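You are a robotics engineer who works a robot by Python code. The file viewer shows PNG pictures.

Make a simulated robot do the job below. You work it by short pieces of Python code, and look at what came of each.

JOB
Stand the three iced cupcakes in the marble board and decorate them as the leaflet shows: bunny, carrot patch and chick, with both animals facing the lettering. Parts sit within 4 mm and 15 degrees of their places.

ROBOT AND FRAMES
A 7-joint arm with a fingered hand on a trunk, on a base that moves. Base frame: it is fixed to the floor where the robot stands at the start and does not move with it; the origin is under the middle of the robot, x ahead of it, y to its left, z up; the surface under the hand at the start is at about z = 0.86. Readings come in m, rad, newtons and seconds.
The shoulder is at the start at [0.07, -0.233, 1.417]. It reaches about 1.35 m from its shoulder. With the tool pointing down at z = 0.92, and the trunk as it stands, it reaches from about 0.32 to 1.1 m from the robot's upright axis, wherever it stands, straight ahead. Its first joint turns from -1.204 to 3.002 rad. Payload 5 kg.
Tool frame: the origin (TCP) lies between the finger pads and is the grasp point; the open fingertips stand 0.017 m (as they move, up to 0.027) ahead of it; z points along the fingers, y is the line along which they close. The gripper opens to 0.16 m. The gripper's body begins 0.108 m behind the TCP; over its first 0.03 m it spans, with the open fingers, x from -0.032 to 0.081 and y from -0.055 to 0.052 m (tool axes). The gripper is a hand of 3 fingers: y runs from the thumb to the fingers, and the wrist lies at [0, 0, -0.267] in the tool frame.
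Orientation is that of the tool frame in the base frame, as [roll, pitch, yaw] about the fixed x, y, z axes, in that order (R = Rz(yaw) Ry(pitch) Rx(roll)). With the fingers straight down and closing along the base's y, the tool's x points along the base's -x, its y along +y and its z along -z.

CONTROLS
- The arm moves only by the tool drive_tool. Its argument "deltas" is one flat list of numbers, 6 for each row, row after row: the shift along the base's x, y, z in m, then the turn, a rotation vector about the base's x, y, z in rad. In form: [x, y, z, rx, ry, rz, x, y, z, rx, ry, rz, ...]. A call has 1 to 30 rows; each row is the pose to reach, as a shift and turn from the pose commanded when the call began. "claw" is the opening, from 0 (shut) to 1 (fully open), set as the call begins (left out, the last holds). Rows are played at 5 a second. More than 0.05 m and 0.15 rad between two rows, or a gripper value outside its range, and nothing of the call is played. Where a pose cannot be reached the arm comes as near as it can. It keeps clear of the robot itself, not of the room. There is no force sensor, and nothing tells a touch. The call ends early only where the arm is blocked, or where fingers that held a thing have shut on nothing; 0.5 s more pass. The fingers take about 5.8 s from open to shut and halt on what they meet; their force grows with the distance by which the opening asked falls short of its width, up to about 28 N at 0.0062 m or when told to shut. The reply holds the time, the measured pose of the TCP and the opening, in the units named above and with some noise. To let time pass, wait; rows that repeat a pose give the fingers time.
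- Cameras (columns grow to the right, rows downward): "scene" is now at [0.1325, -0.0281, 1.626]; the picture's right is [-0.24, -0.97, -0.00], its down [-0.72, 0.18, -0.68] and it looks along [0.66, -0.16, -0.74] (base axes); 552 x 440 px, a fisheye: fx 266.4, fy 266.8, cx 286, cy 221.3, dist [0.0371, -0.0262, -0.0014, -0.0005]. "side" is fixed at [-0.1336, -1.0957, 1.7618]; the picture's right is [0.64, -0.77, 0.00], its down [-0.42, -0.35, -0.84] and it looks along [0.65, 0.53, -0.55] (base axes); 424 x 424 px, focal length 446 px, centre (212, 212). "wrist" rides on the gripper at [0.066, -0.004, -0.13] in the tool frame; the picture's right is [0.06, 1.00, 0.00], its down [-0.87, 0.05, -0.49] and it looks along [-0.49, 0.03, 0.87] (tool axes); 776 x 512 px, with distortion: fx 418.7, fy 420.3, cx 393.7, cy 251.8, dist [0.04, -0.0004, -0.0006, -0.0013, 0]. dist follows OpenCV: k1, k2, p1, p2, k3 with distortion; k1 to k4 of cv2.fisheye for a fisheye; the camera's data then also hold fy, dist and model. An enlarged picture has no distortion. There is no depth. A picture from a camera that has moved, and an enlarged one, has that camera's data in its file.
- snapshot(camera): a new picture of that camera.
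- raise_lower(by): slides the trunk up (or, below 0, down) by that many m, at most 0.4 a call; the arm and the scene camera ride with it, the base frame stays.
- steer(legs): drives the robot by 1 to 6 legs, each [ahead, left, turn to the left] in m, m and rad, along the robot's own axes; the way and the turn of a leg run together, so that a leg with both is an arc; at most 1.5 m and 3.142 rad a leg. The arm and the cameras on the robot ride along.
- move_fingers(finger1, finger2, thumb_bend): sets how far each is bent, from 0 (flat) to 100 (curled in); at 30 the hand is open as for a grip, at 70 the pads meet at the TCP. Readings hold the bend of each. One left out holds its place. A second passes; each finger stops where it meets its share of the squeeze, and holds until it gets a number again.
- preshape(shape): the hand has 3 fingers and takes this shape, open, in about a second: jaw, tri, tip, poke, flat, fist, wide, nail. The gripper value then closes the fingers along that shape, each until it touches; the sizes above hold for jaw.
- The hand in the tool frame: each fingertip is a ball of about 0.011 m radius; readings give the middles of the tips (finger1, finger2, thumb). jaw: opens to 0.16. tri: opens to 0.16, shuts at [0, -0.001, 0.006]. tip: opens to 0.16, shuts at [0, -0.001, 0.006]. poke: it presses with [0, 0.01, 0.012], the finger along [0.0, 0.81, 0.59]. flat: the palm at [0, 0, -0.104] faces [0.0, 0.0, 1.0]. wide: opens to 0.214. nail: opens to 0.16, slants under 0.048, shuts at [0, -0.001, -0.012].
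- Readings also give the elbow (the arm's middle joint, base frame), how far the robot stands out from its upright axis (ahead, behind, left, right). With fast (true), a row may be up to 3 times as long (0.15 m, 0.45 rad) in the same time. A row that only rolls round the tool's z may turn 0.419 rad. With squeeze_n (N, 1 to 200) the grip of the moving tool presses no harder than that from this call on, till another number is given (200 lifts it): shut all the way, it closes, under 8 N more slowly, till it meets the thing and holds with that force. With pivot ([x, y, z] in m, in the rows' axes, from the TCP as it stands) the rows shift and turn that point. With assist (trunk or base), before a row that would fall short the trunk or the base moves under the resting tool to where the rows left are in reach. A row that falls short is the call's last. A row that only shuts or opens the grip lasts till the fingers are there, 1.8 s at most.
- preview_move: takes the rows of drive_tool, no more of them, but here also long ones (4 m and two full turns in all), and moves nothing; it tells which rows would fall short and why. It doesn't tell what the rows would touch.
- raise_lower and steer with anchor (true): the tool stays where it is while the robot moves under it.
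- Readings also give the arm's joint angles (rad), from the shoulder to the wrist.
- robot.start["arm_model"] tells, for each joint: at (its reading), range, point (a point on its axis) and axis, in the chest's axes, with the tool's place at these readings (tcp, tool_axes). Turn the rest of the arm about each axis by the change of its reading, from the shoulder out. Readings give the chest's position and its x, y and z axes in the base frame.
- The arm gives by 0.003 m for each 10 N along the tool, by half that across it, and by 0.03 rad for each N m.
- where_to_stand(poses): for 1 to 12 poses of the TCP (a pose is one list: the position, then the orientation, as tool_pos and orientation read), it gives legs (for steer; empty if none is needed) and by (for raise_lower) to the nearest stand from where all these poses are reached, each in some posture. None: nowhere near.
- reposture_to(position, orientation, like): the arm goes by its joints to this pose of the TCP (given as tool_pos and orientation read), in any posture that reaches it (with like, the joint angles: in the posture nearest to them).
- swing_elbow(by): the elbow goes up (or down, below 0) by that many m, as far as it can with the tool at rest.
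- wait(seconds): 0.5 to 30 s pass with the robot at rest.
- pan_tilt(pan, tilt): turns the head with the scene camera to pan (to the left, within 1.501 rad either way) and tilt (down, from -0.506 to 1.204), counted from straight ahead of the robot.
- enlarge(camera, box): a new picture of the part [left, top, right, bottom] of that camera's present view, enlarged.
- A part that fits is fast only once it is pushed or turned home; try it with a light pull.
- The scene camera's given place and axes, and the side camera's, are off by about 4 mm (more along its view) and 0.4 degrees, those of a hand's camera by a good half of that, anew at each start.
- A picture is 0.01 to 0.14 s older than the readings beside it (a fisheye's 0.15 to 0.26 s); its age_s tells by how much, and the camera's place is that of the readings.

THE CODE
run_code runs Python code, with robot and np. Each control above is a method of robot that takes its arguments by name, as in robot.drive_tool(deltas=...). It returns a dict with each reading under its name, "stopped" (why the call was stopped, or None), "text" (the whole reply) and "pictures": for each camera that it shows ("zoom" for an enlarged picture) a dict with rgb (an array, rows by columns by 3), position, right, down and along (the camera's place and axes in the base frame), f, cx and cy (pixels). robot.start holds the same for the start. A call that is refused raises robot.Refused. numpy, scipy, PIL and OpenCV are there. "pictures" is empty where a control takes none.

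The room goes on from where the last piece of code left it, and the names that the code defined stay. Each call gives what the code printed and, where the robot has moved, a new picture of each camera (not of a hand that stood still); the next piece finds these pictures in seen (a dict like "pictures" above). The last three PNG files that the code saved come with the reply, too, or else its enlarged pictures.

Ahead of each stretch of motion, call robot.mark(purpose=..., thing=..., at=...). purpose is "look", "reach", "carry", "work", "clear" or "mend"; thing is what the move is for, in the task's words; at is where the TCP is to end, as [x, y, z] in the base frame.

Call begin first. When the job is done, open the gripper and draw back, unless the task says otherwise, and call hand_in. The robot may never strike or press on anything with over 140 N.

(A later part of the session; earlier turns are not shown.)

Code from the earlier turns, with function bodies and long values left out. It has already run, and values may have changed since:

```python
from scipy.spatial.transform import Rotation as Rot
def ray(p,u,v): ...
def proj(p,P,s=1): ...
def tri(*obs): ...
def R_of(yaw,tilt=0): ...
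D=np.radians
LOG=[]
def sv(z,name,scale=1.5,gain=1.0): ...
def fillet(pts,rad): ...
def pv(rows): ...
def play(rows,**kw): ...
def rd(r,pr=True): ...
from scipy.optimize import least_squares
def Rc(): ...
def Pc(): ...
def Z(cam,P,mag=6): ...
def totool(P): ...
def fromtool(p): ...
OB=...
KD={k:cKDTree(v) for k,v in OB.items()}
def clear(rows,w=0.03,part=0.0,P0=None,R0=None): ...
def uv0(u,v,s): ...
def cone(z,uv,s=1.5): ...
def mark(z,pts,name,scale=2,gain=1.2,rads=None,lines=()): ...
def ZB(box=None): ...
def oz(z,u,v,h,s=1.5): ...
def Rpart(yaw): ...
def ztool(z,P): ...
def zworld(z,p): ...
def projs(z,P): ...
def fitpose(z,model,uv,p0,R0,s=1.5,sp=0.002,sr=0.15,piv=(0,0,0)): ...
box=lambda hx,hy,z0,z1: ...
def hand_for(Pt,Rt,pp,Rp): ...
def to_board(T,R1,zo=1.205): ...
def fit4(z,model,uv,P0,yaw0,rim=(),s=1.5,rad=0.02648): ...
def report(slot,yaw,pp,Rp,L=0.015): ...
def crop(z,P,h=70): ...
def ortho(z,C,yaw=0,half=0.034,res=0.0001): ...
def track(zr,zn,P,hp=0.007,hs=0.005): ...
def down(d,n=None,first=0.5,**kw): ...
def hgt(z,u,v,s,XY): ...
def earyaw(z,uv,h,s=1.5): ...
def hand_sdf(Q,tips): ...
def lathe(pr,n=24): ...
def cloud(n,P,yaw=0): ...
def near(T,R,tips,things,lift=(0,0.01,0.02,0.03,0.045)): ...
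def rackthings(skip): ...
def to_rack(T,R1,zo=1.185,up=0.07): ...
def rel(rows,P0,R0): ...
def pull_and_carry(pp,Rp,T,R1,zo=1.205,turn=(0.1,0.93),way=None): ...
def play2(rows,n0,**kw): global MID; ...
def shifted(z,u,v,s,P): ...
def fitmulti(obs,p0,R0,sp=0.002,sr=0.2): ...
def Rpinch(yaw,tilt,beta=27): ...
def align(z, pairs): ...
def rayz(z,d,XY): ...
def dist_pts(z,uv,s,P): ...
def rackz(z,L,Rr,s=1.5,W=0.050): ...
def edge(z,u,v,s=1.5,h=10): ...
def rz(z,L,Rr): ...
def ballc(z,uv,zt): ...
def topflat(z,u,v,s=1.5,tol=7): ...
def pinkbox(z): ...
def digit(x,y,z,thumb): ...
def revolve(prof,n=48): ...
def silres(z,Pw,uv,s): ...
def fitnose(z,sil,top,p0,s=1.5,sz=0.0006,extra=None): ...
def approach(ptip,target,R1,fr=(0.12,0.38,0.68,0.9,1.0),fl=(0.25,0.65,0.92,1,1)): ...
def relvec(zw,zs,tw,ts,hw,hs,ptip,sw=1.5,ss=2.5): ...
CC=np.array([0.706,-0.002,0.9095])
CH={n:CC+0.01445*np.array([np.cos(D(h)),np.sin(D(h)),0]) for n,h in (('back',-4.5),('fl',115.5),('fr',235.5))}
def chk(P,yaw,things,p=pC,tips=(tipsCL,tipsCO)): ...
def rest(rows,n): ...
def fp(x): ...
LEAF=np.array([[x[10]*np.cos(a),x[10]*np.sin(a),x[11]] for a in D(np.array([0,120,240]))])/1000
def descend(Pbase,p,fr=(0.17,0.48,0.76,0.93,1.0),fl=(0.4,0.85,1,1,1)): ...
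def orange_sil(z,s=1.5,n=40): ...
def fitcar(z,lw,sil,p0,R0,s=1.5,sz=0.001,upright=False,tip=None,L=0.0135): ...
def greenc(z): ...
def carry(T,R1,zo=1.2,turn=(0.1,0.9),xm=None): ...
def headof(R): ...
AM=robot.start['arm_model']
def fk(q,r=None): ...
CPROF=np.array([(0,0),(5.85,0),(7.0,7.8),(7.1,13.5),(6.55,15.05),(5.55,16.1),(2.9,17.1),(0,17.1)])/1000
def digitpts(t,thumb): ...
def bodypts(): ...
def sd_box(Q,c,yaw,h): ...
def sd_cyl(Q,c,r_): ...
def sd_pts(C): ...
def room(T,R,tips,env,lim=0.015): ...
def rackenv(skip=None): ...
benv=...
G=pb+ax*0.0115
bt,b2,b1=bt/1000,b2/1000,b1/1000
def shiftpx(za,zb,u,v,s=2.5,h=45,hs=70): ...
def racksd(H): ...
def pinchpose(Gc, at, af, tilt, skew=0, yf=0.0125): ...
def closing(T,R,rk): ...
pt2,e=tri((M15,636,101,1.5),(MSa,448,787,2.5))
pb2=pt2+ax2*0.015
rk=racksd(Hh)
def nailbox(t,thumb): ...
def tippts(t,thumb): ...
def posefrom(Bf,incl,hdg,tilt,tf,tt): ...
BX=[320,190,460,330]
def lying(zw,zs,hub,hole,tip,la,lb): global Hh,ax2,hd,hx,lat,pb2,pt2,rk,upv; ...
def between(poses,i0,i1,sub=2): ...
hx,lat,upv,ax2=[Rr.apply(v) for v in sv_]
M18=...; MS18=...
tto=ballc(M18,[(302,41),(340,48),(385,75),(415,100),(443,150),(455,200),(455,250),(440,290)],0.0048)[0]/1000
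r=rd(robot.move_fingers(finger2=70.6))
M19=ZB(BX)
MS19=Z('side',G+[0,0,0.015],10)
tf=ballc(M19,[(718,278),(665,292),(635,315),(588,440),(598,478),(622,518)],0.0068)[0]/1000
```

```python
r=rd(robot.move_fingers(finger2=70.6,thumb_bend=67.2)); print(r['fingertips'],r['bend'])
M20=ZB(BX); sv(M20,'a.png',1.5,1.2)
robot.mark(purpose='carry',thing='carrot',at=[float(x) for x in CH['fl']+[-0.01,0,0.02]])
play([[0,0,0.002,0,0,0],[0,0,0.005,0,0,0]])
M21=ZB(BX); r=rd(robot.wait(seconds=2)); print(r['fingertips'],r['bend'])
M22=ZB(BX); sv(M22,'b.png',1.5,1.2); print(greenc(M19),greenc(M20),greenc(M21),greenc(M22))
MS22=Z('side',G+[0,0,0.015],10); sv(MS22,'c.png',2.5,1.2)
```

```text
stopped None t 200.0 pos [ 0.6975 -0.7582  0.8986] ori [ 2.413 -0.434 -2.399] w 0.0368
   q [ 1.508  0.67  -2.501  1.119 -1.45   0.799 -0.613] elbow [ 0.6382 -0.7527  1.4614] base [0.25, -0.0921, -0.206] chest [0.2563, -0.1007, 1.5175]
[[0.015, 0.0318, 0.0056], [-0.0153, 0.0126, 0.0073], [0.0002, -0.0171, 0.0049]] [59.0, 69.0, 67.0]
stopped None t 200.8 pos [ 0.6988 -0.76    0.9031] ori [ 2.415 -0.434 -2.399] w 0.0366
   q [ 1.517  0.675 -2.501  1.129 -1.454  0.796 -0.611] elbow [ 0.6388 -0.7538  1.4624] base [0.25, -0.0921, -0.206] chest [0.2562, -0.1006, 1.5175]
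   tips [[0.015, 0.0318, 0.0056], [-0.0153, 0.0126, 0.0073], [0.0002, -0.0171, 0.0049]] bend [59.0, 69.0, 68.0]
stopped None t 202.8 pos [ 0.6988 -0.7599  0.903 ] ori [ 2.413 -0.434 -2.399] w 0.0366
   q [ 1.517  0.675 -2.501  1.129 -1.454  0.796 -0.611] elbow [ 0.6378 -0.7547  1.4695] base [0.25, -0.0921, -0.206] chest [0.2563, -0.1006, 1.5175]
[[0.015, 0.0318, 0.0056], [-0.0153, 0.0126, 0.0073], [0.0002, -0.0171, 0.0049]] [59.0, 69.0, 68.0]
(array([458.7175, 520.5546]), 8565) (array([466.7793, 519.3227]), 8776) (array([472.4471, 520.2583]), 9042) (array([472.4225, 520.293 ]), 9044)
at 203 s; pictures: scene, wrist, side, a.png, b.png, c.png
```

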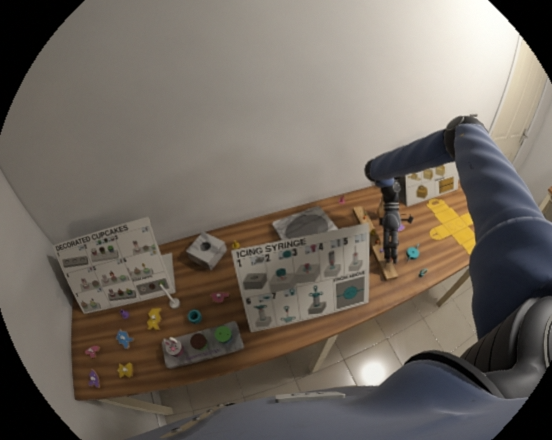

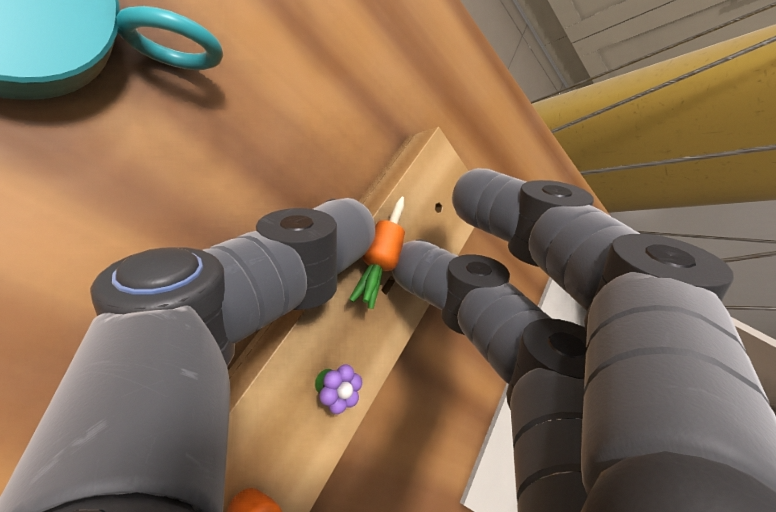

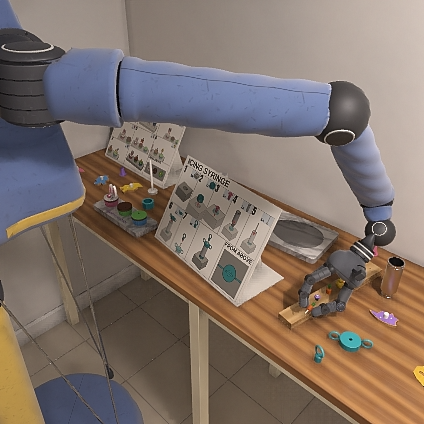

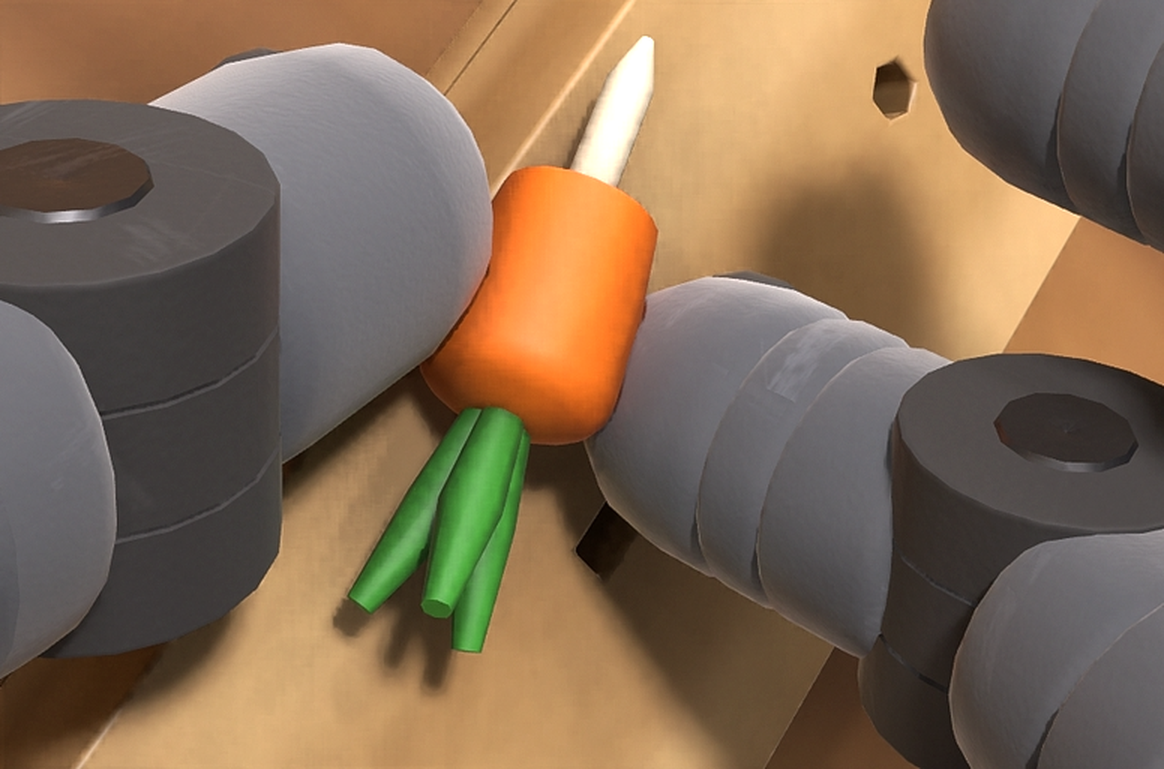

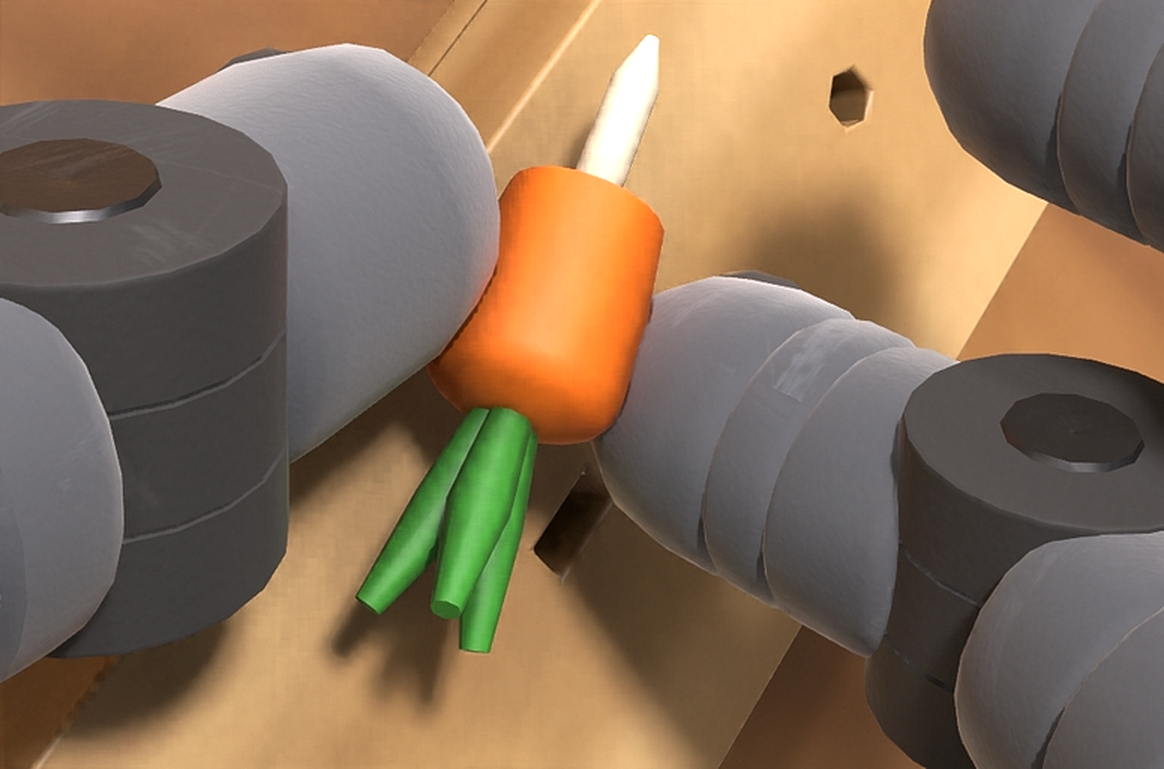

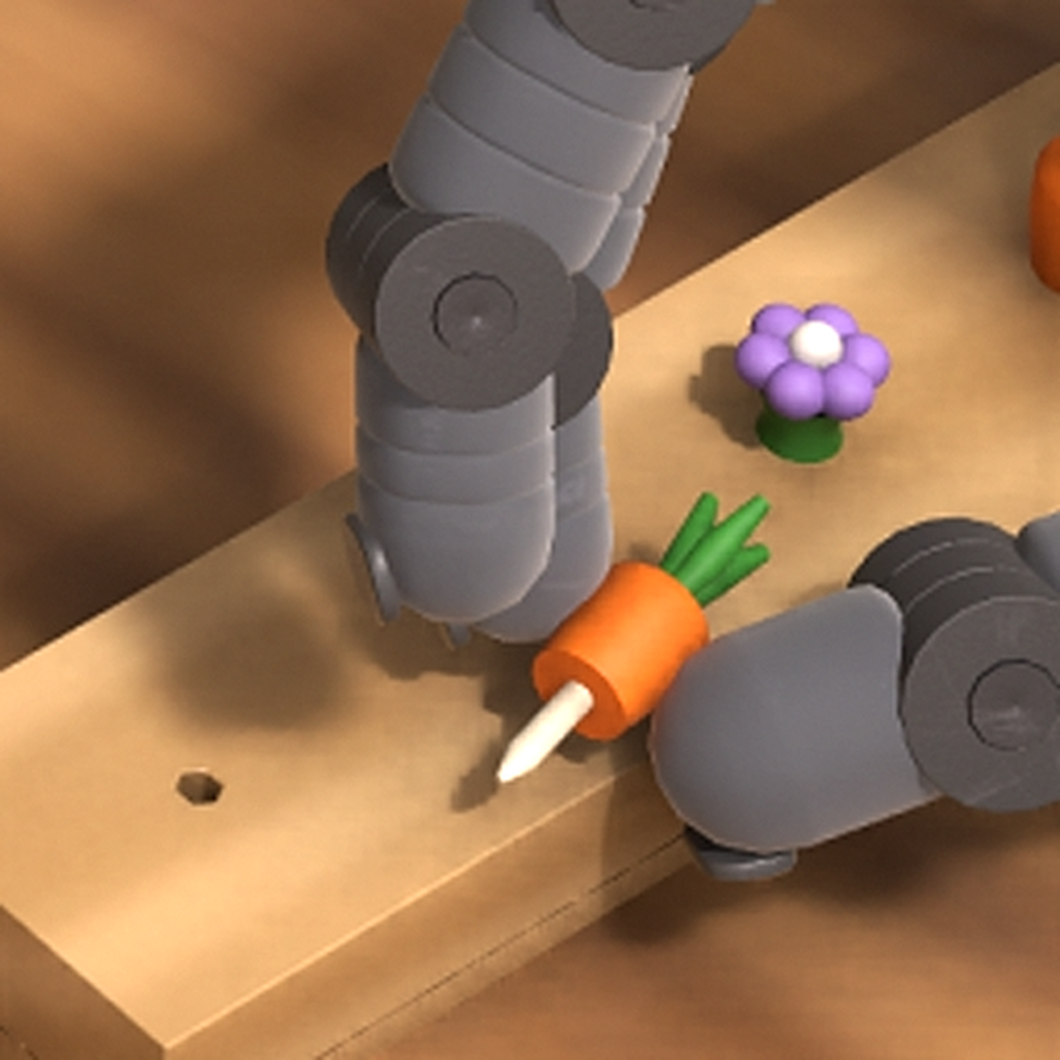

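```python
tto=ballc(M22,[(347,43),(384,49),(428,76),(458,104),(486,152),(499,205),(498,255)],0.0048)[0]/1000
za=lying(M22,MS22,(478,314),((852,97),(200,787)),((651,37),(505,778)),((447,609),(760,502)),((475,650),(707,496)))
Rw0=Rot.from_matrix(np.c_[np.cos(D(130))*lat+np.sin(D(130))*upv,np.cross(ax2,np.cos(D(130))*lat+np.sin(D(130))*upv),ax2])
sil=[(535,166),(512,177),(625,188),(652,207),(664,232),(658,280),(620,412),(595,437),(560,444),(458,407),(436,385)]
pk,Rk=fitcar(M22,[(447,609),(369,606),(475,650)],sil,totool(pb2),Rc().inv()*Rw0,tip=(651,37),L=0.015,sz=0.0002)
at_=Rc().inv().apply(ax2); print(totool(pb2)*1000,at_)
am=(at_+Rk.apply([0,0,1]))/2; am/=np.linalg.norm(am); Rk=Rot.from_rotvec(np.cross(Rk.apply([0,0,1]),am))*Rk; ptip=totool(pt2); pk=ptip+am*0.015
tipsH=[b1,tf,tto]
for h in ('fl','fr'):
  for lh in range(140,330,15):
    T2,R2=hand_for(CH[h]+[0,0,0.003],Rpart(lh),pk,Rk); z=R2.apply([0,0,-1]); 
    print(h,'leaf',lh,'err',(lh-25.5+60)%120-60,'wrist heading',round(np.degrees(np.arctan2(z[1],z[0]))%360),room(T2,R2,tipsH,benv,0.012))
```

```text
align [[ 0.7571 -0.2147  0.663 ]]
miss 0.24751882463536706 0.07235392821528808 0.11577231659302249 hole [ 0.6633 -0.7247  0.8819] heading -3.0 incl 5.8 base h 12.0 edge 5.4
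thumb open along/lat/up [  9.7 -16.1  -4.8] dist 16.8 rack 2.5
thumb shut along/lat/up [  9.2 -14.9  -4. ] dist 15.4 rack 1.9
finger along/lat/up [ 9.2 14.8  4.9] dist 15.6 rack 5.6
base [-2.2  0.1 14.1] mid [-10.7  -4.1   2.5] up [-0.566 -0.278 -0.776] tilt 39.1 leaf heading -107.9 rms 2.04
[-2.0671 -0.2005 13.1875] [-0.5875 -0.2742 -0.7613]
fl leaf 140 err -5.5 wrist heading 136 {'f1-choc': 10.1, 'f1-bunny': -8.8, 'f1-ears': 0.4, 'f1-board': 6.6, 'f2-choc': -0.3, 'f2-bunny': 6.6, 'f2-ears': 1.9, 'th-choc': -0.1}
fl leaf 155 err 9.5 wrist heading 151 {'f1-choc': 10.5, 'f1-bunny': -2.8, 'f1-ears': 11.0, 'f1-board': 6.6, 'f2-choc': -0.3, 'f2-bunny': 8.8, 'f2-ears': 7.4, 'th-choc': -0.1}
fl leaf 170 err 24.5 wrist heading 166 {'f1-choc': 10.3, 'f1-bunny': 10.9, 'f1-board': 6.6, 'f2-choc': -0.3, 'th-choc': -0.1}
fl leaf 185 err 39.5 wrist heading 181 {'f1-choc': 9.3, 'f1-board': 6.6, 'f2-choc': -0.3, 'th-choc': -0.1}
fl leaf 200 err 54.5 wrist heading 196 {'f1-choc': 7.8, 'f1-board': 6.6, 'f2-choc': 0.0, 'th-choc': -0.1}
fl leaf 215 err -50.5 wrist heading 211 {'f1-choc': 5.5, 'f1-board': 6.6, 'f2-choc': 0.9, 'th-choc': -0.1}
fl leaf 230 err -35.5 wrist heading 226 {'f1-choc': 2.7, 'f1-board': 6.6, 'f2-choc': 1.3, 'th-choc': -0.1}
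fl leaf 245 err -20.5 wrist heading 241 {'f1-choc': -0.6, 'f1-board': 6.6, 'f2-choc': 1.0, 'th-choc': -0.1}
fl leaf 260 err -5.5 wrist heading 256 {'f1-choc': -4.1, 'f1-board': 6.6, 'f2-choc': -0.0, 'th-choc': -0.1}
fl leaf 275 err 9.5 wrist heading 271 {'f1-choc': -7.9, 'f1-board': 6.6, 'f2-choc': -0.3, 'th-choc': -0.1}
fl leaf 290 err 24.5 wrist heading 286 {'f1-choc': -11.3, 'f1-green': 4.6, 'f1-board': 6.6, 'f2-choc': -0.3, 'th-choc': -0.1}
fl leaf 305 err 39.5 wrist heading 301 {'f1-choc': -13.7, 'f1-green': -1.5, 'f1-board': 6.6, 'f2-choc': -0.3, 'th-choc': 1.9}
fl leaf 320 err 54.5 wrist heading 316 {'f1-choc': -15.3, 'f1-green': -1.0, 'f1-board': 6.6, 'f2-choc': -0.3, 'th-choc': 1.9}
fr leaf 140 err -5.5 wrist heading 136 {'f1-choc': -12.2, 'f1-bunny': 5.1, 'f1-board': 6.6, 'f2-choc': -0.3, 'f2-ears': 9.5, 'th-choc': 2.5}
fr leaf 155 err 9.5 wrist heading 151 {'f1-choc': -8.9, 'f1-board': 6.6, 'f2-choc': -0.3, 'th-choc': 2.5}
fr leaf 170 err 24.5 wrist heading 166 {'f1-choc': -5.1, 'f1-board': 6.6, 'f2-choc': -0.3, 'th-choc': 2.3}
fr leaf 185 err 39.5 wrist heading 181 {'f1-choc': -1.4, 'f1-board': 6.6, 'f2-choc': -0.3, 'th-choc': 2.1}
fr leaf 200 err 54.5 wrist heading 196 {'f1-choc': 1.9, 'f1-board': 6.6, 'f2-choc': -0.3, 'th-choc': 2.1}
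fr leaf 215 err -50.5 wrist heading 211 {'f1-choc': 4.9, 'f1-board': 6.6, 'f2-choc': -0.3, 'th-choc': 0.8}
fr leaf 230 err -35.5 wrist heading 226 {'f1-choc': 7.2, 'f1-board': 6.6, 'f2-choc': -0.3, 'th-choc': -0.1}
fr leaf 245 err -20.5 wrist heading 241 {'f1-choc': 8.9, 'f1-board': 6.6, 'f2-choc': -0.3, 'th-choc': -0.1}
fr leaf 260 err -5.5 wrist heading 256 {'f1-choc': 10.1, 'f1-board': 6.6, 'f2-choc': -0.3, 'th-choc': -0.1}
fr leaf 275 err 9.5 wrist heading 271 {'f1-choc': 10.5, 'f1-green': 2.3, 'f1-board': 6.6, 'f2-choc': -0.3, 'th-choc': -0.1}
fr leaf 290 err 24.5 wrist heading 286 {'f1-choc': 10.3, 'f1-green': -5.8, 'f1-board': 6.6, 'f2-choc': -0.3, 'th-choc': -0.1}
fr leaf 305 err 39.5 wrist heading 301 {'f1-choc': 9.3, 'f1-green': -15.8, 'f1-board': 6.6, 'f2-choc': -0.3, 'f2-green': 11.7, 'th-choc': -0.1}
fr leaf 320 err 54.5 wrist heading 316 {'f1-choc': 7.8, 'f1-green': -15.4, 'f1-board': 6.6, 'f2-choc': 0.0, 'f2-green': 6.8, 'th-choc': -0.1}
at 203 s; pictures: none, as the robot has not moved
```

```python
S=OB['syr']; top=S[S[:,2]>1.11]; print(top[top[:,1].argmax()],top[top[:,1].argmin()],S[S[:,1].argmax()])
from scipy.spatial.transform import Slerp
def plan2(way,keys,**kw):
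    # keys: (fraction of the way, orientation); smooth turn through them
    P0,R0=Pc(),Rc(); C=fillet([P0]+list(way),kw.get('rad',0.08)); Sx=np.r_[0,np.cumsum(np.linalg.norm(np.diff(C,axis=0),axis=1))]; L=Sx[-1]; s=np.linspace(0,L,2000)
    ks=[(0,R0)]+list(keys); rv=np.array([(R*R0.inv()).as_rotvec() for _,R in ks]); W=np.array([np.interp(s/L,[k for k,_ in ks],rv[:,i]) for i in range(3)]).T
    from scipy.ndimage import gaussian_filter1d
    Wp=np.vstack([2*W[0]-W[300:0:-1],W,2*W[-1]-W[-2:-302:-1]]); W=gaussian_filter1d(Wp,50,axis=0)[300:-300]
    v=np.minimum(kw.get('vmax',0.048),np.minimum(np.sqrt(kw.get('v0',0.006)**2+2*0.016*s),np.sqrt(kw.get('v1',0.007)**2+2*0.016*(L-s))))
    dt=np.maximum(np.diff(s)/v[1:],np.linalg.norm(np.diff(W,axis=0),axis=1)/0.135); Tt=np.r_[0,np.cumsum(dt)]; n=int(np.ceil(Tt[-1])); ts=np.linspace(0,Tt[-1],n+1)[1:]; ss=np.interp(ts,Tt,s)
    return np.c_[np.array([np.interp(ss,Sx,C[:,k]) for k in range(3)]).T-P0,np.array([np.interp(ts,Tt,W[:,k]) for k in range(3)]).T]
def wristroom(rows):
    o=[]
    for w in rows:
        R=Rot.from_rotvec(w[3:])*Rc(); P=Pc()+w[:3]; o.append(min(KD[k].query(P+R.apply([0,0,z]))[0]-r_ for k in KD for z,r_ in ((-0.2,0.04),(-0.267,0.06))))
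    return np.round(o,3)
for lh in (245,252,258,264):
    T2,R2=hand_for(CH['fr']+[0,0,0.030],Rpart(lh),pk,Rk); P=Pc()
    way=[P+[0,0,0.17],[0.735,-0.74,1.195],[0.78,-0.42,1.2],[0.74,-0.02,1.2],T2+[0,0.03,0.12],T2]
    rows=plan2(way,[(0.22,R_of(D(30))),(0.62,Rpinch(80,5,29)),(0.96,R2),(1,R2)]); print(lh); t=pv(rows); clear(rows,0.05,0.02); print(wristroom(rows))
```

```text
[ 0.8301 -0.1966  1.113 ] [ 0.75  -0.612  1.125] [ 0.686 -0.167  0.862]
245
29 rows: every row is in reach
clearance {'syr': 0.048, 'cupl': 0.222, 'plunger': 0.149, 'barrel': 0.06}
[0.072 0.116 0.157 0.162 0.18  0.205 0.231 0.241 0.236 0.232 0.233 0.233 0.234 0.235 0.236 0.238 0.24  0.244 0.247 0.251 0.256 0.258 0.249 0.228 0.209 0.186
 0.16  0.143 0.135]
252
29 rows: every row is in reach
clearance {'syr': 0.048, 'cupl': 0.219, 'plunger': 0.144, 'barrel': 0.06}
[0.072 0.116 0.157 0.162 0.18  0.205 0.231 0.241 0.236 0.232 0.233 0.233 0.234 0.235 0.236 0.238 0.24  0.244 0.247 0.25  0.254 0.255 0.243 0.22  0.197 0.173
 0.146 0.129 0.121]
258
29 rows: every row is in reach
clearance {'syr': 0.048, 'cupl': 0.216, 'plunger': 0.14, 'barrel': 0.06}
[0.072 0.116 0.157 0.162 0.18  0.205 0.231 0.241 0.236 0.232 0.233 0.233 0.234 0.235 0.236 0.238 0.24  0.243 0.246 0.249 0.252 0.252 0.239 0.214 0.188 0.162
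 0.134 0.116 0.108]
264
29 rows: every row is in reach
clearance {'syr': 0.044, 'cupl': 0.213, 'plunger': 0.137, 'barrel': 0.06}
[0.072 0.116 0.157 0.162 0.18  0.205 0.231 0.241 0.236 0.232 0.233 0.233 0.234 0.235 0.236 0.238 0.24  0.243 0.246 0.248 0.25  0.25  0.235 0.207 0.179 0.151
 0.122 0.104 0.096]
at 203 s; pictures: scene, wrist, side
```

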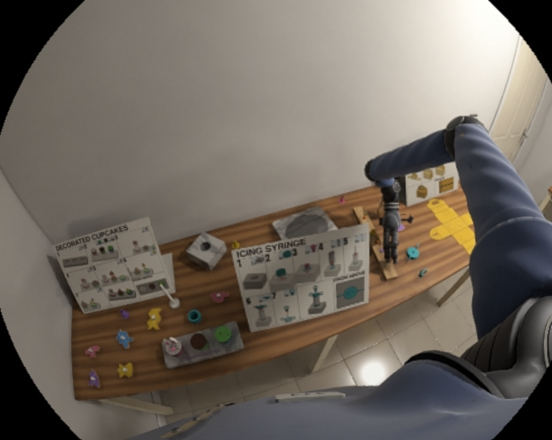

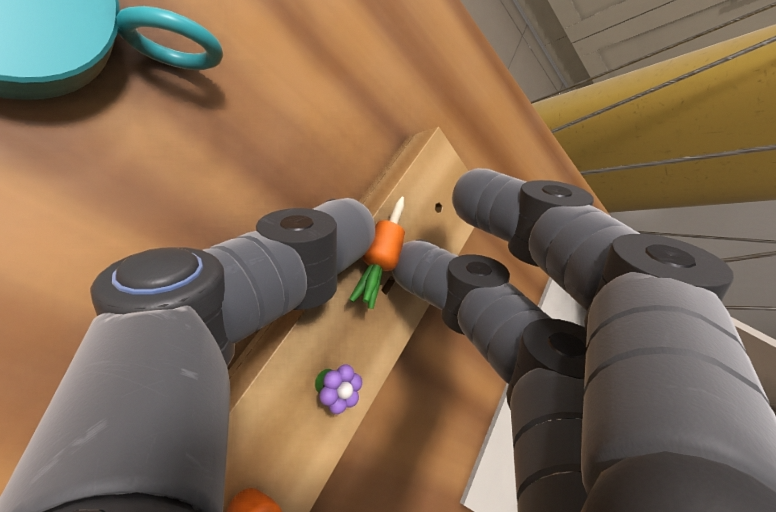

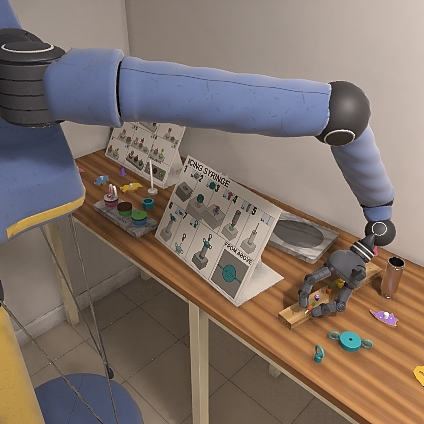

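```python
T2,R2=hand_for(CH['fr']+[0,0,0.030],Rpart(260),pk,Rk); P=Pc()
way=[P+[0,0,0.17],[0.735,-0.74,1.195],[0.78,-0.42,1.2],[0.74,-0.02,1.2],T2+[0,0.012,0.12],T2]
rows=plan2(way,[(0.22,R_of(D(30))),(0.62,Rpinch(80,5,29)),(0.95,R2),(1,R2)]); t=pv(rows); c=clear(rows,0.05,0.02)
def simik(rows):
    q=np.array(LOG[-1]['joint angles']); P0,R0,_=fk(q); lo,hi=np.array(AM['range']).T; out=[]
    for w in rows:
        Pt=P0+w[:3]; Rt=Rot.from_rotvec(w[3:])*R0
        def f(x):
            P,R,_=fk(x); return np.r_[(P-Pt)*300,(R*Rt.inv()).as_rotvec()*100,x-q]
        q=least_squares(f,np.clip(q,lo+1e-6,hi-1e-6),bounds=(lo,hi),max_nfev=12).x; out.append(fk(q)[2][3])
    return np.array(out)
E=simik(rows[1::2].tolist()+[rows[-1]]) if False else simik(np.vstack([rows[1::3],rows[-1]])); print(E)
for i in range(3):
    R=Rot.from_rotvec(rows[i,3:])*Rc(); print(rk(R.apply(np.vstack([digitpts(t_,k==2) for k,t_ in enumerate(tipsH)]+[[ptip]]))+P+rows[i,:3]).min())
if 'fall short: row' not in t and c>0.03 and E[:,2].min()>1.33:
    robot.mark(purpose='carry',thing='carrot',at=[float(x) for x in T2-[0,0,0.028]])
    n=len(rows)-5; r=play(rows[:n]); print(greenc(ZB(BX)))
    if r['elbow'][2]>1.36:
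        play(rest(rows,n))
        Q1=ZB(BX); sv(Q1,'a.png',1.5,1.5); Q2=ZB([270,110,530,320]); sv(Q2,'b.png',1.5,1.6); print(Pc(),T2)
        QS=Z('side',CC+[0,0,0.02],14); sv(QS,'c.png',2.5,1.5)
```

```text
29 rows: every row is in reach
clearance {'syr': 0.048, 'cupl': 0.215, 'plunger': 0.142, 'barrel': 0.06}
[[ 0.5847 -0.8037  1.5202]
 [ 0.4162 -0.8738  1.5937]
 [ 0.355  -0.8826  1.6177]
 [ 0.4443 -0.8533  1.6546]
 [ 0.5545 -0.7935  1.6834]
 [ 0.6575 -0.7026  1.7024]
 [ 0.7219 -0.6297  1.6878]
 [ 0.777  -0.5649  1.62  ]
 [ 0.7399 -0.6349  1.422 ]
 [ 0.6997 -0.6592  1.3451]
 [ 0.6996 -0.6593  1.3451]]
0.011308245911482667
0.03902071223840225
0.08111467697876873
stopped None t 208.8 pos [ 0.7164 -0.0166  1.1256] ori [-2.931  0.482 -1.44 ] w 0.0365
   q [ 1.693  0.288 -1.923  2.367 -0.791 -0.394  0.047] elbow [ 0.7767 -0.5721  1.5757] base [0.25, -0.0921, -0.206] chest [0.2548, -0.0974, 1.5187]
   tips [[0.015, 0.0318, 0.0056], [-0.0153, 0.0126, 0.0073], [0.0002, -0.0171, 0.0049]] bend [59.0, 69.0, 68.0]
(array([473.849 , 522.0347]), 8872)
stopped None t 210.9 pos [ 0.6941 -0.0246  0.948 ] ori [-2.802  0.615 -1.269] w 0.0365
   q [ 1.292  0.463 -2.07   2.224 -0.386 -0.546 -0.71 ] elbow [ 0.7034 -0.6533  1.3583] base [0.25, -0.0922, -0.206] chest [0.2544, -0.0983, 1.5189]
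   tips [[0.015, 0.0318, 0.0056], [-0.0153, 0.0126, 0.0073], [0.0002, -0.0171, 0.0049]] bend [59.0, 69.0, 68.0]
[ 0.6942 -0.0257  0.9479] [ 0.696  -0.0235  0.9484]
at 211 s; pictures: scene, wrist, side, a.png, b.png, c.png
```

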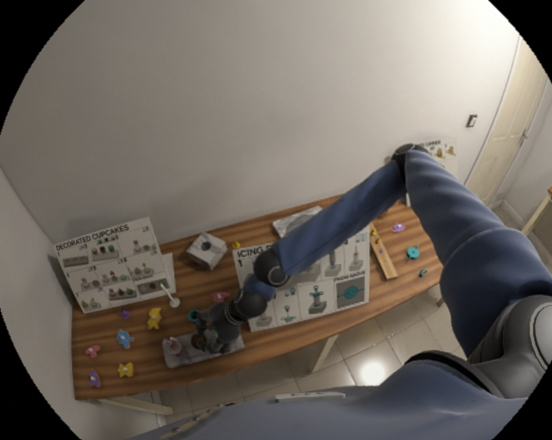

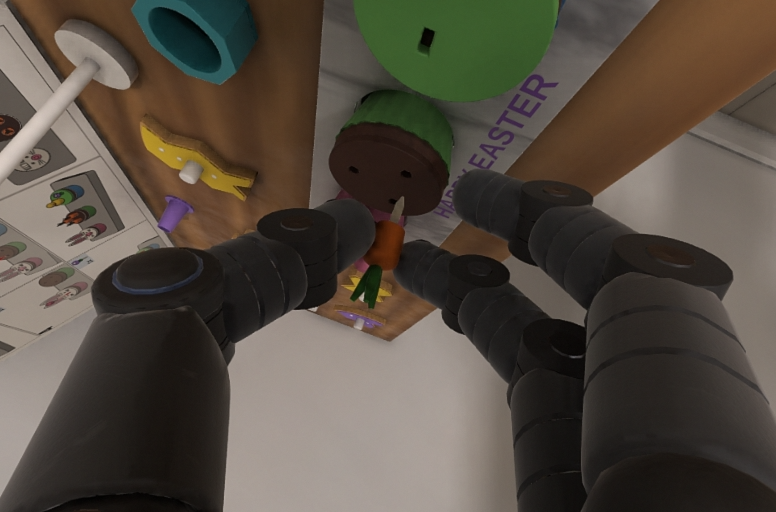

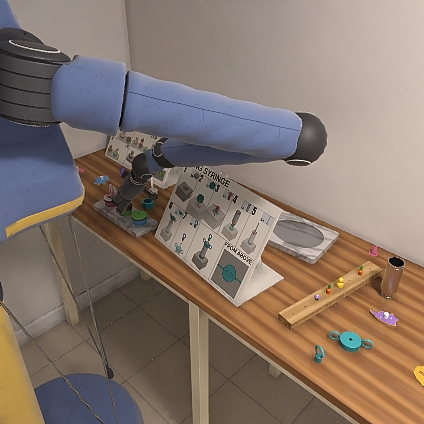

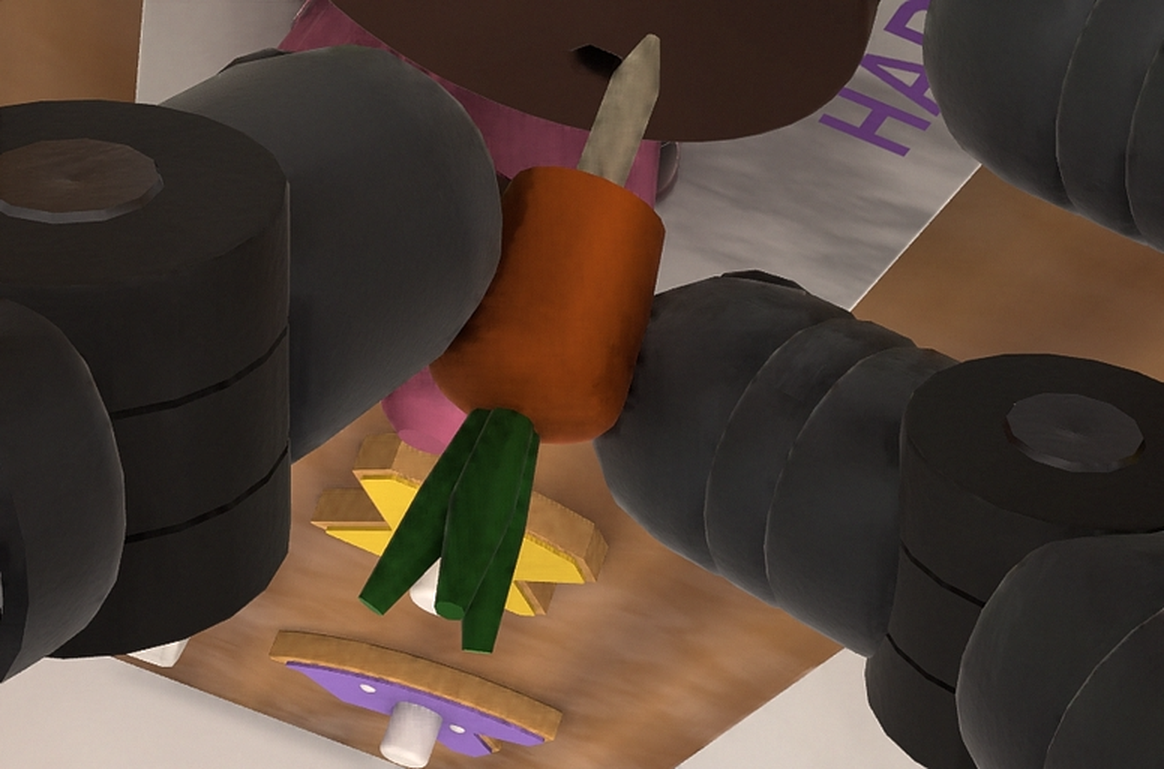

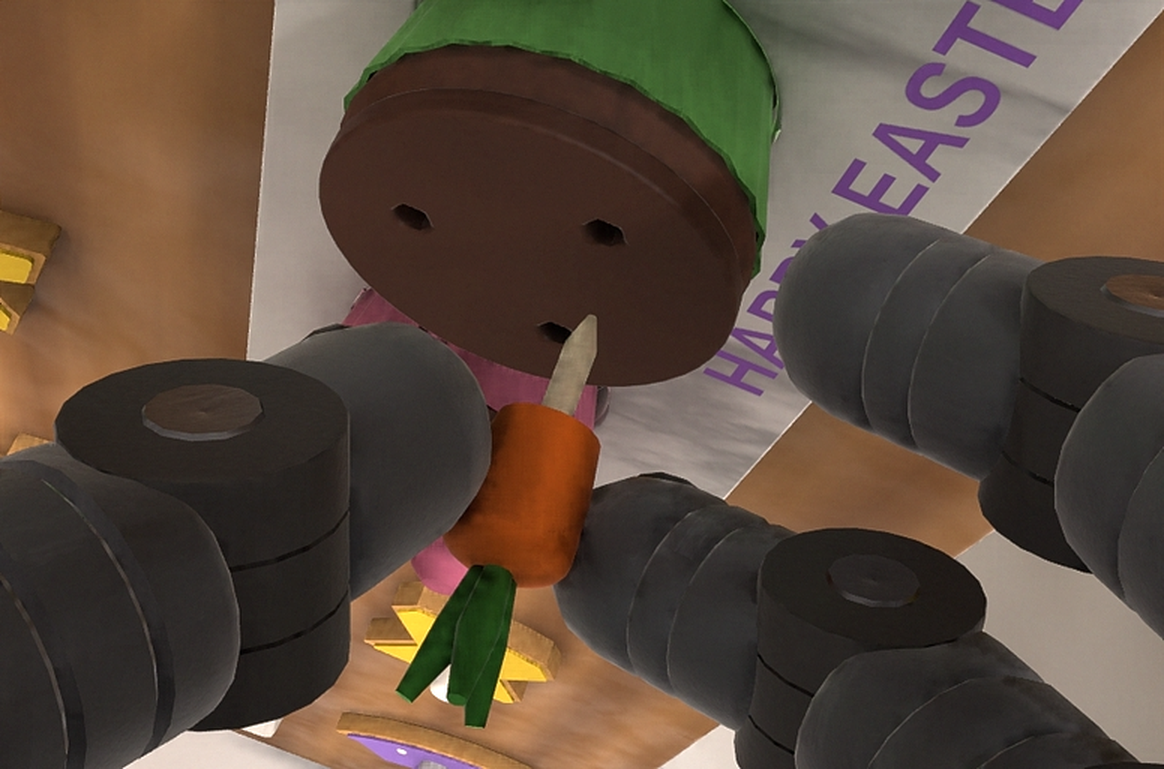

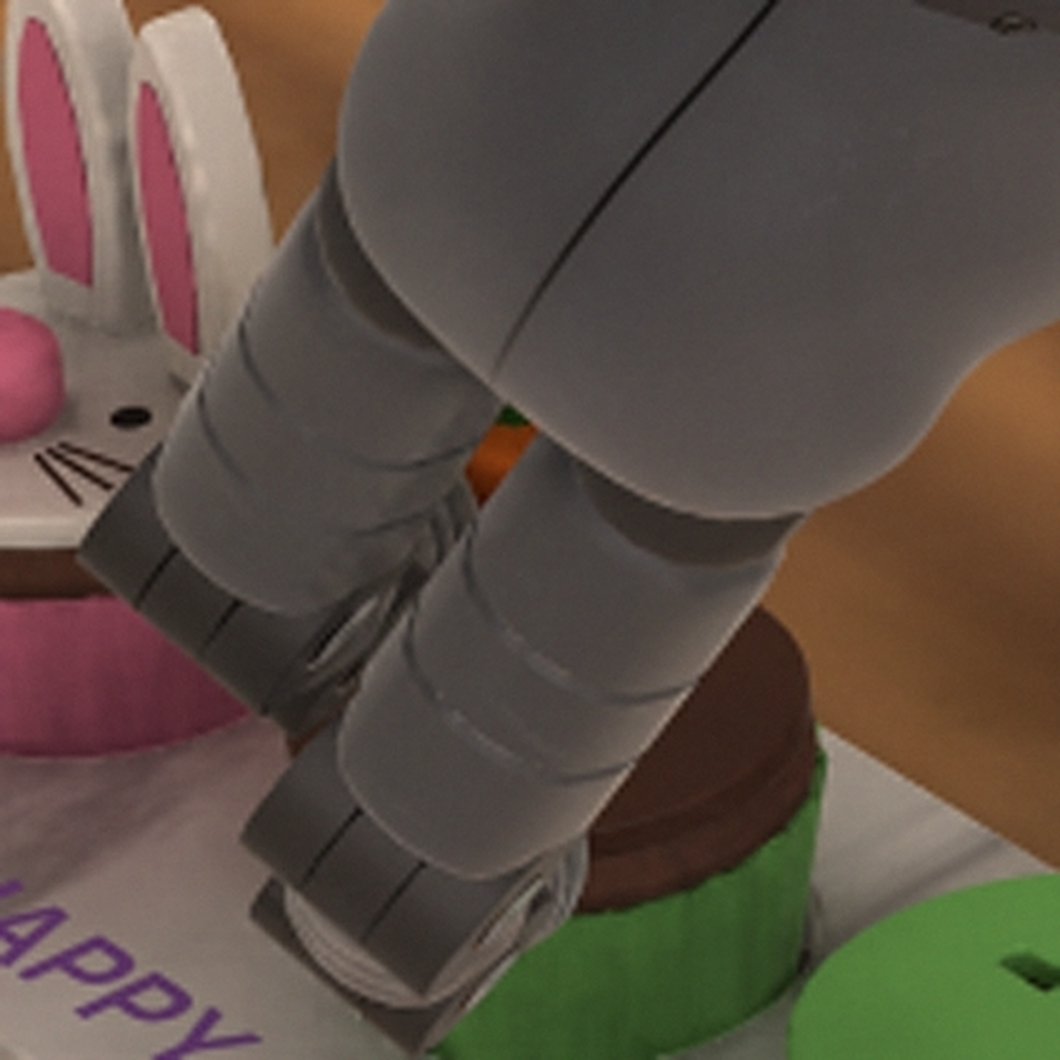

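```python
J=fk(np.array(LOG[-1]['joint angles']))[2]; print('forearm-leaflet',min(KD['syr'].query(J[3]+(J[4]-J[3])*u)[0] for u in np.linspace(0,1,20)))
QC=Z('scene',CC+[0,0,0.01],10); c=crop(QC,CC+[0,0,0.01],110); sv(c,'a.png',5,2.0); QCc=c
Q3=ZB([320,115,460,225]); sv(Q3,'b.png',1.5,2.6)
```

```text
forearm-leaflet 0.16462234031583048
at 211 s; pictures: a.png, b.png
```

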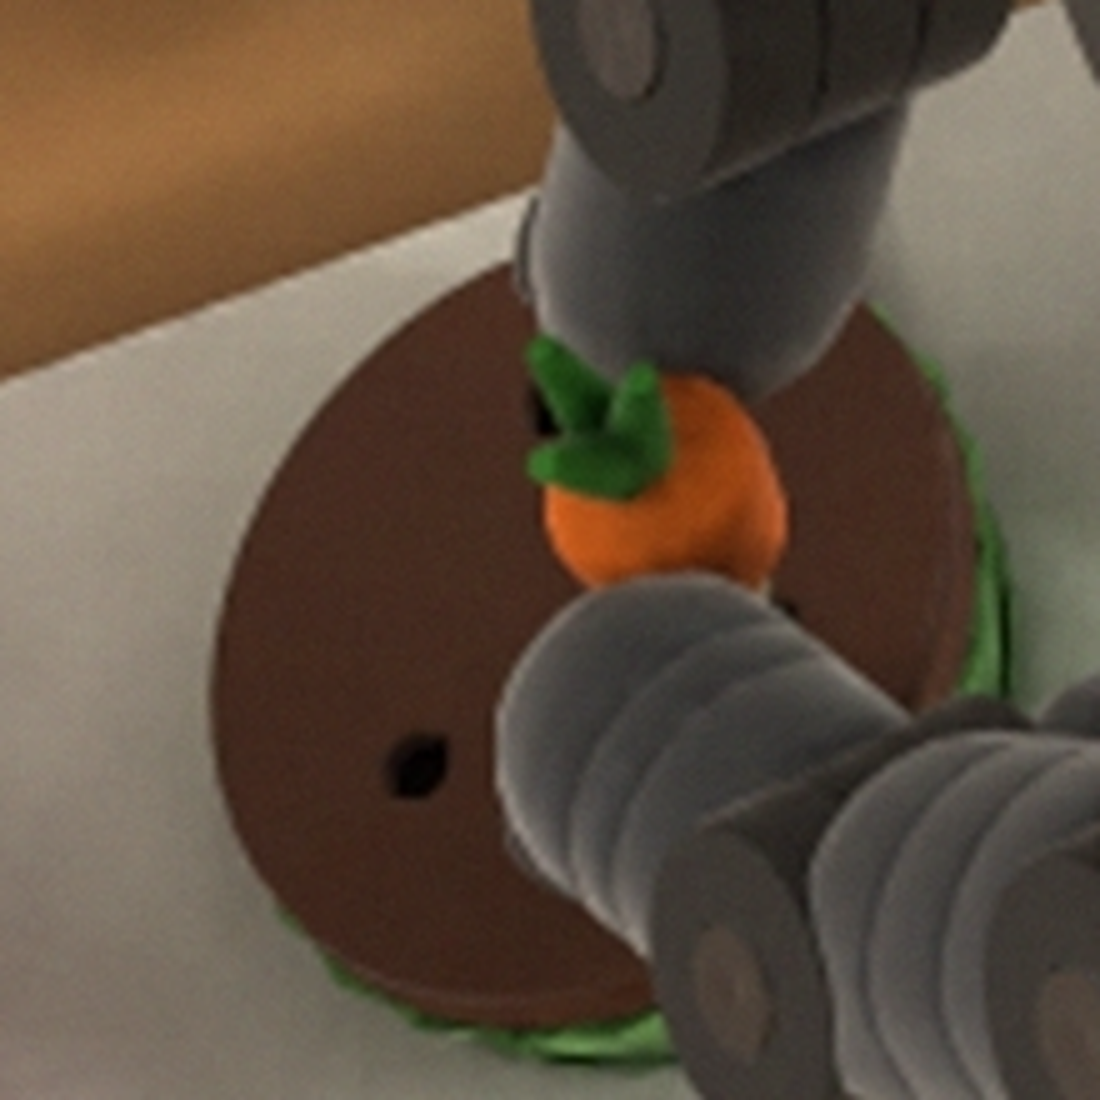

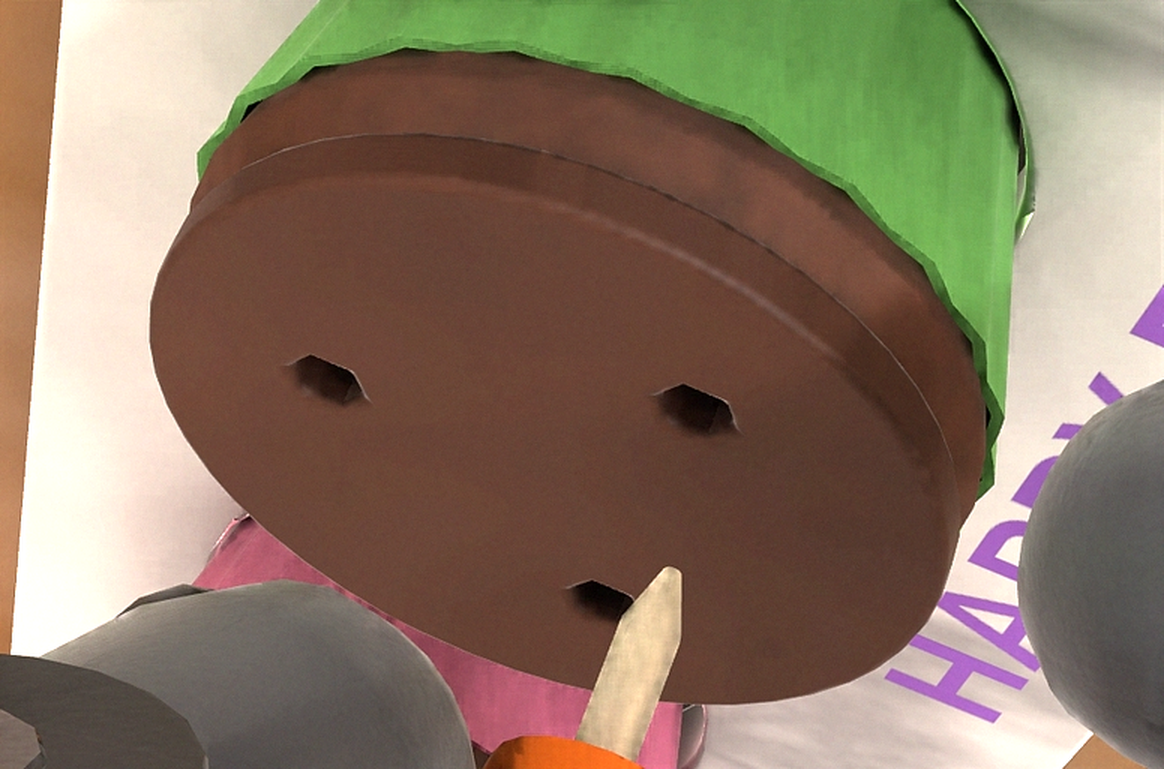

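```python
Lw=fromtool(Rk.apply(LEAF)+pk)
prs=[(L,ray(QCc,*uv0(*p,5))[1]) for L,p in zip(Lw,[(641,377),(543,351),(542,466)])]
prs+=[(fromtool(tto),cone(QCc,[(540,200),(530,260),(540,325),(770,392),(820,360),(860,300)],5)[0]),(fromtool(tf),cone(QCc,[(760,595),(690,571),(610,585),(540,635),(500,710),(500,780),(530,850)],5)[0])]
Ca=align(QCc,prs)
Hfl,e=tri((Q3,604,603,1.5),(Ca,415,764,5)); print('fl',Hfl,e*1000)
Hfr=oz(Q3,697,412,Hfl[2]); Hb=oz(Q3,329,383,Hfl[2]); print('fr',Hfr,'back',Hb,[np.linalg.norm(a-b)*1000 for a,b in ((Hfl,Hfr),(Hfr,Hb),(Hb,Hfl))])
HM=np.array([0.01445*np.array([np.cos(D(h)),np.sin(D(h)),0]) for h in (0,120,240)])
Cn,cy=fit4(Q3,HM,[(329,383),(604,603),(697,412)],CC,-4.5); print(Cn+Rpart(cy).apply(HM))
print('tip',fromtool(ptip),(Hfr-fromtool(ptip))*1000, proj(Q3,fromtool(ptip))*1.5, Rc().apply(am))
mark(Ca,[fromtool(ptip),fromtool(pk),Hfr,Hb,Hfl],'a.png',5,2.0,lines=[fromtool(Rk.apply(revolve([p],24))+pk) for p in CPROF[[1,3]]])
```

```text
align [[ 1.3114 -1.2816  0.326 ]
 [ 1.5561 -1.1985  0.4431]
 [ 1.5604 -1.4589  0.379 ]
 [ 0.7999  0.1999  0.3754]
 [ 1.0755 -0.2249  0.3764]]
fl [0.6997 0.0105 0.9124] [0.3371 0.3371]
fr [ 0.6974 -0.0146  0.9124] back [ 0.7196 -0.0038  0.9124] [np.float64(25.15164241018618), np.float64(24.6413277726534), np.float64(24.49900347433552)]
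fit [ 0.7057  0.0001  0.9106 -4.5474] rms 0.42
[[ 0.7201 -0.001   0.9106]
 [ 0.6995  0.0132  0.9106]
 [ 0.6975 -0.0118  0.9106]]
tip [ 0.6959 -0.0162  0.924 ] [  1.5241   1.597  -11.5925] [666.4511 568.5176] [0.0054 0.0012 1.    ]
at 211 s; pictures: a.png
```

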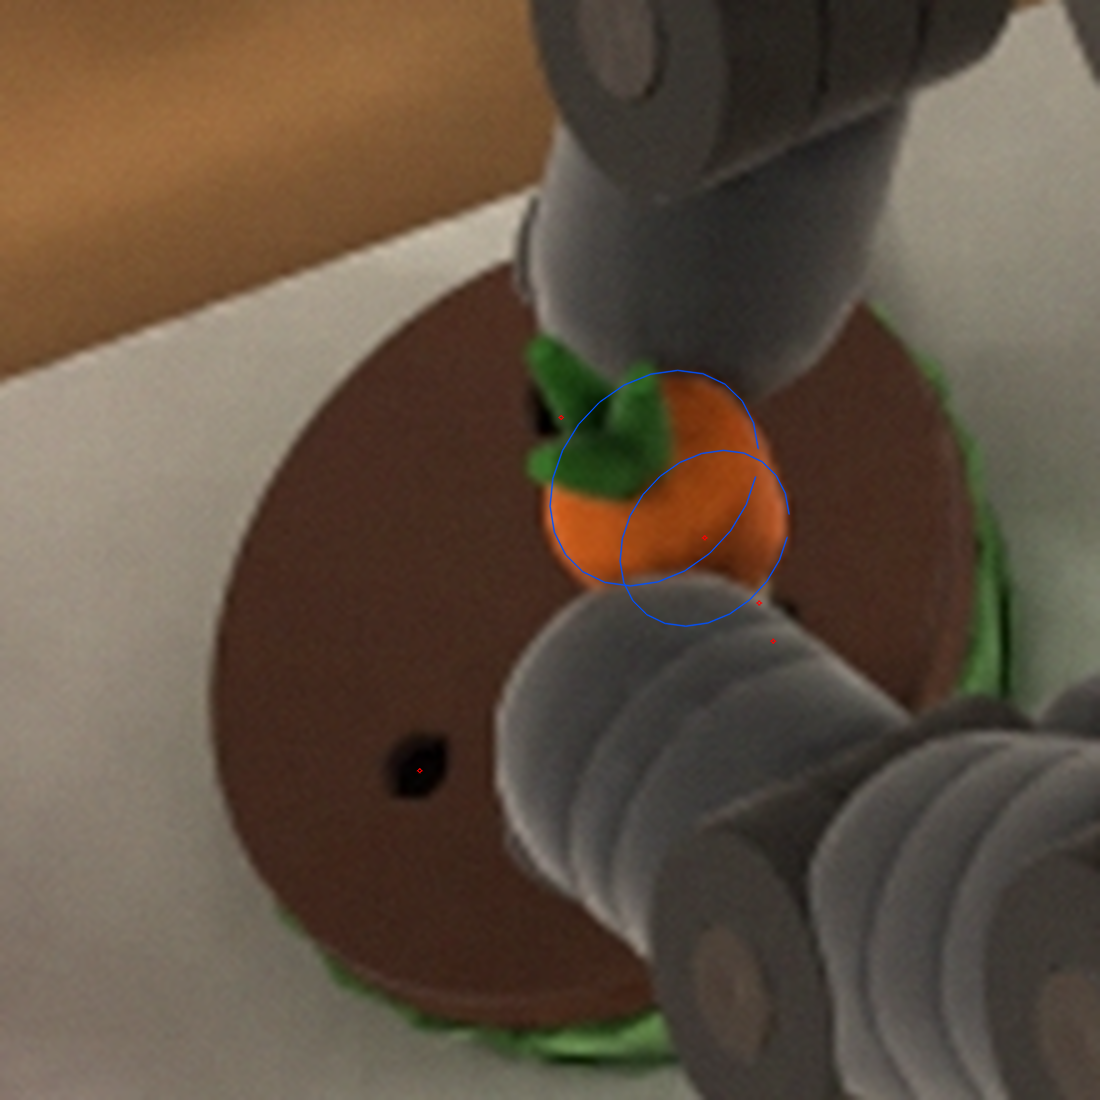

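```python
descend(Hfr+[0.0002,0.0002,0.0018],ptip,fr=(0.2,0.6,0.9,1),fl=(0.5,0.9,1,1))
QC=Z('scene',CC+[0,0,0.01],10); QC2=crop(QC,CC+[0,0,0.01],110); sv(QC2,'a.png',5,2.0)
Q4=ZB([320,150,460,260]); sv(Q4,'b.png',1.5,2.6); print((Hfr-fromtool(ptip))*1000)
```

```text
descend [ 1.7241  1.797  -9.7925]
stopped None t 212.2 pos [ 0.6975 -0.0211  0.9375] ori [-2.803  0.613 -1.269] w 0.0365
   q [ 1.276  0.456 -2.07   2.203 -0.379 -0.543 -0.724] elbow [ 0.7009 -0.6531  1.349 ] base [0.25, -0.0921, -0.206] chest [0.2544, -0.0983, 1.5189]
   tips [[0.015, 0.0318, 0.0056], [-0.0153, 0.0126, 0.0073], [0.0002, -0.0171, 0.0049]] bend [59.0, 69.0, 68.0]
[ 0.0657 -1.9658 -1.8657]
at 212 s; pictures: scene, wrist, side, a.png, b.png
```

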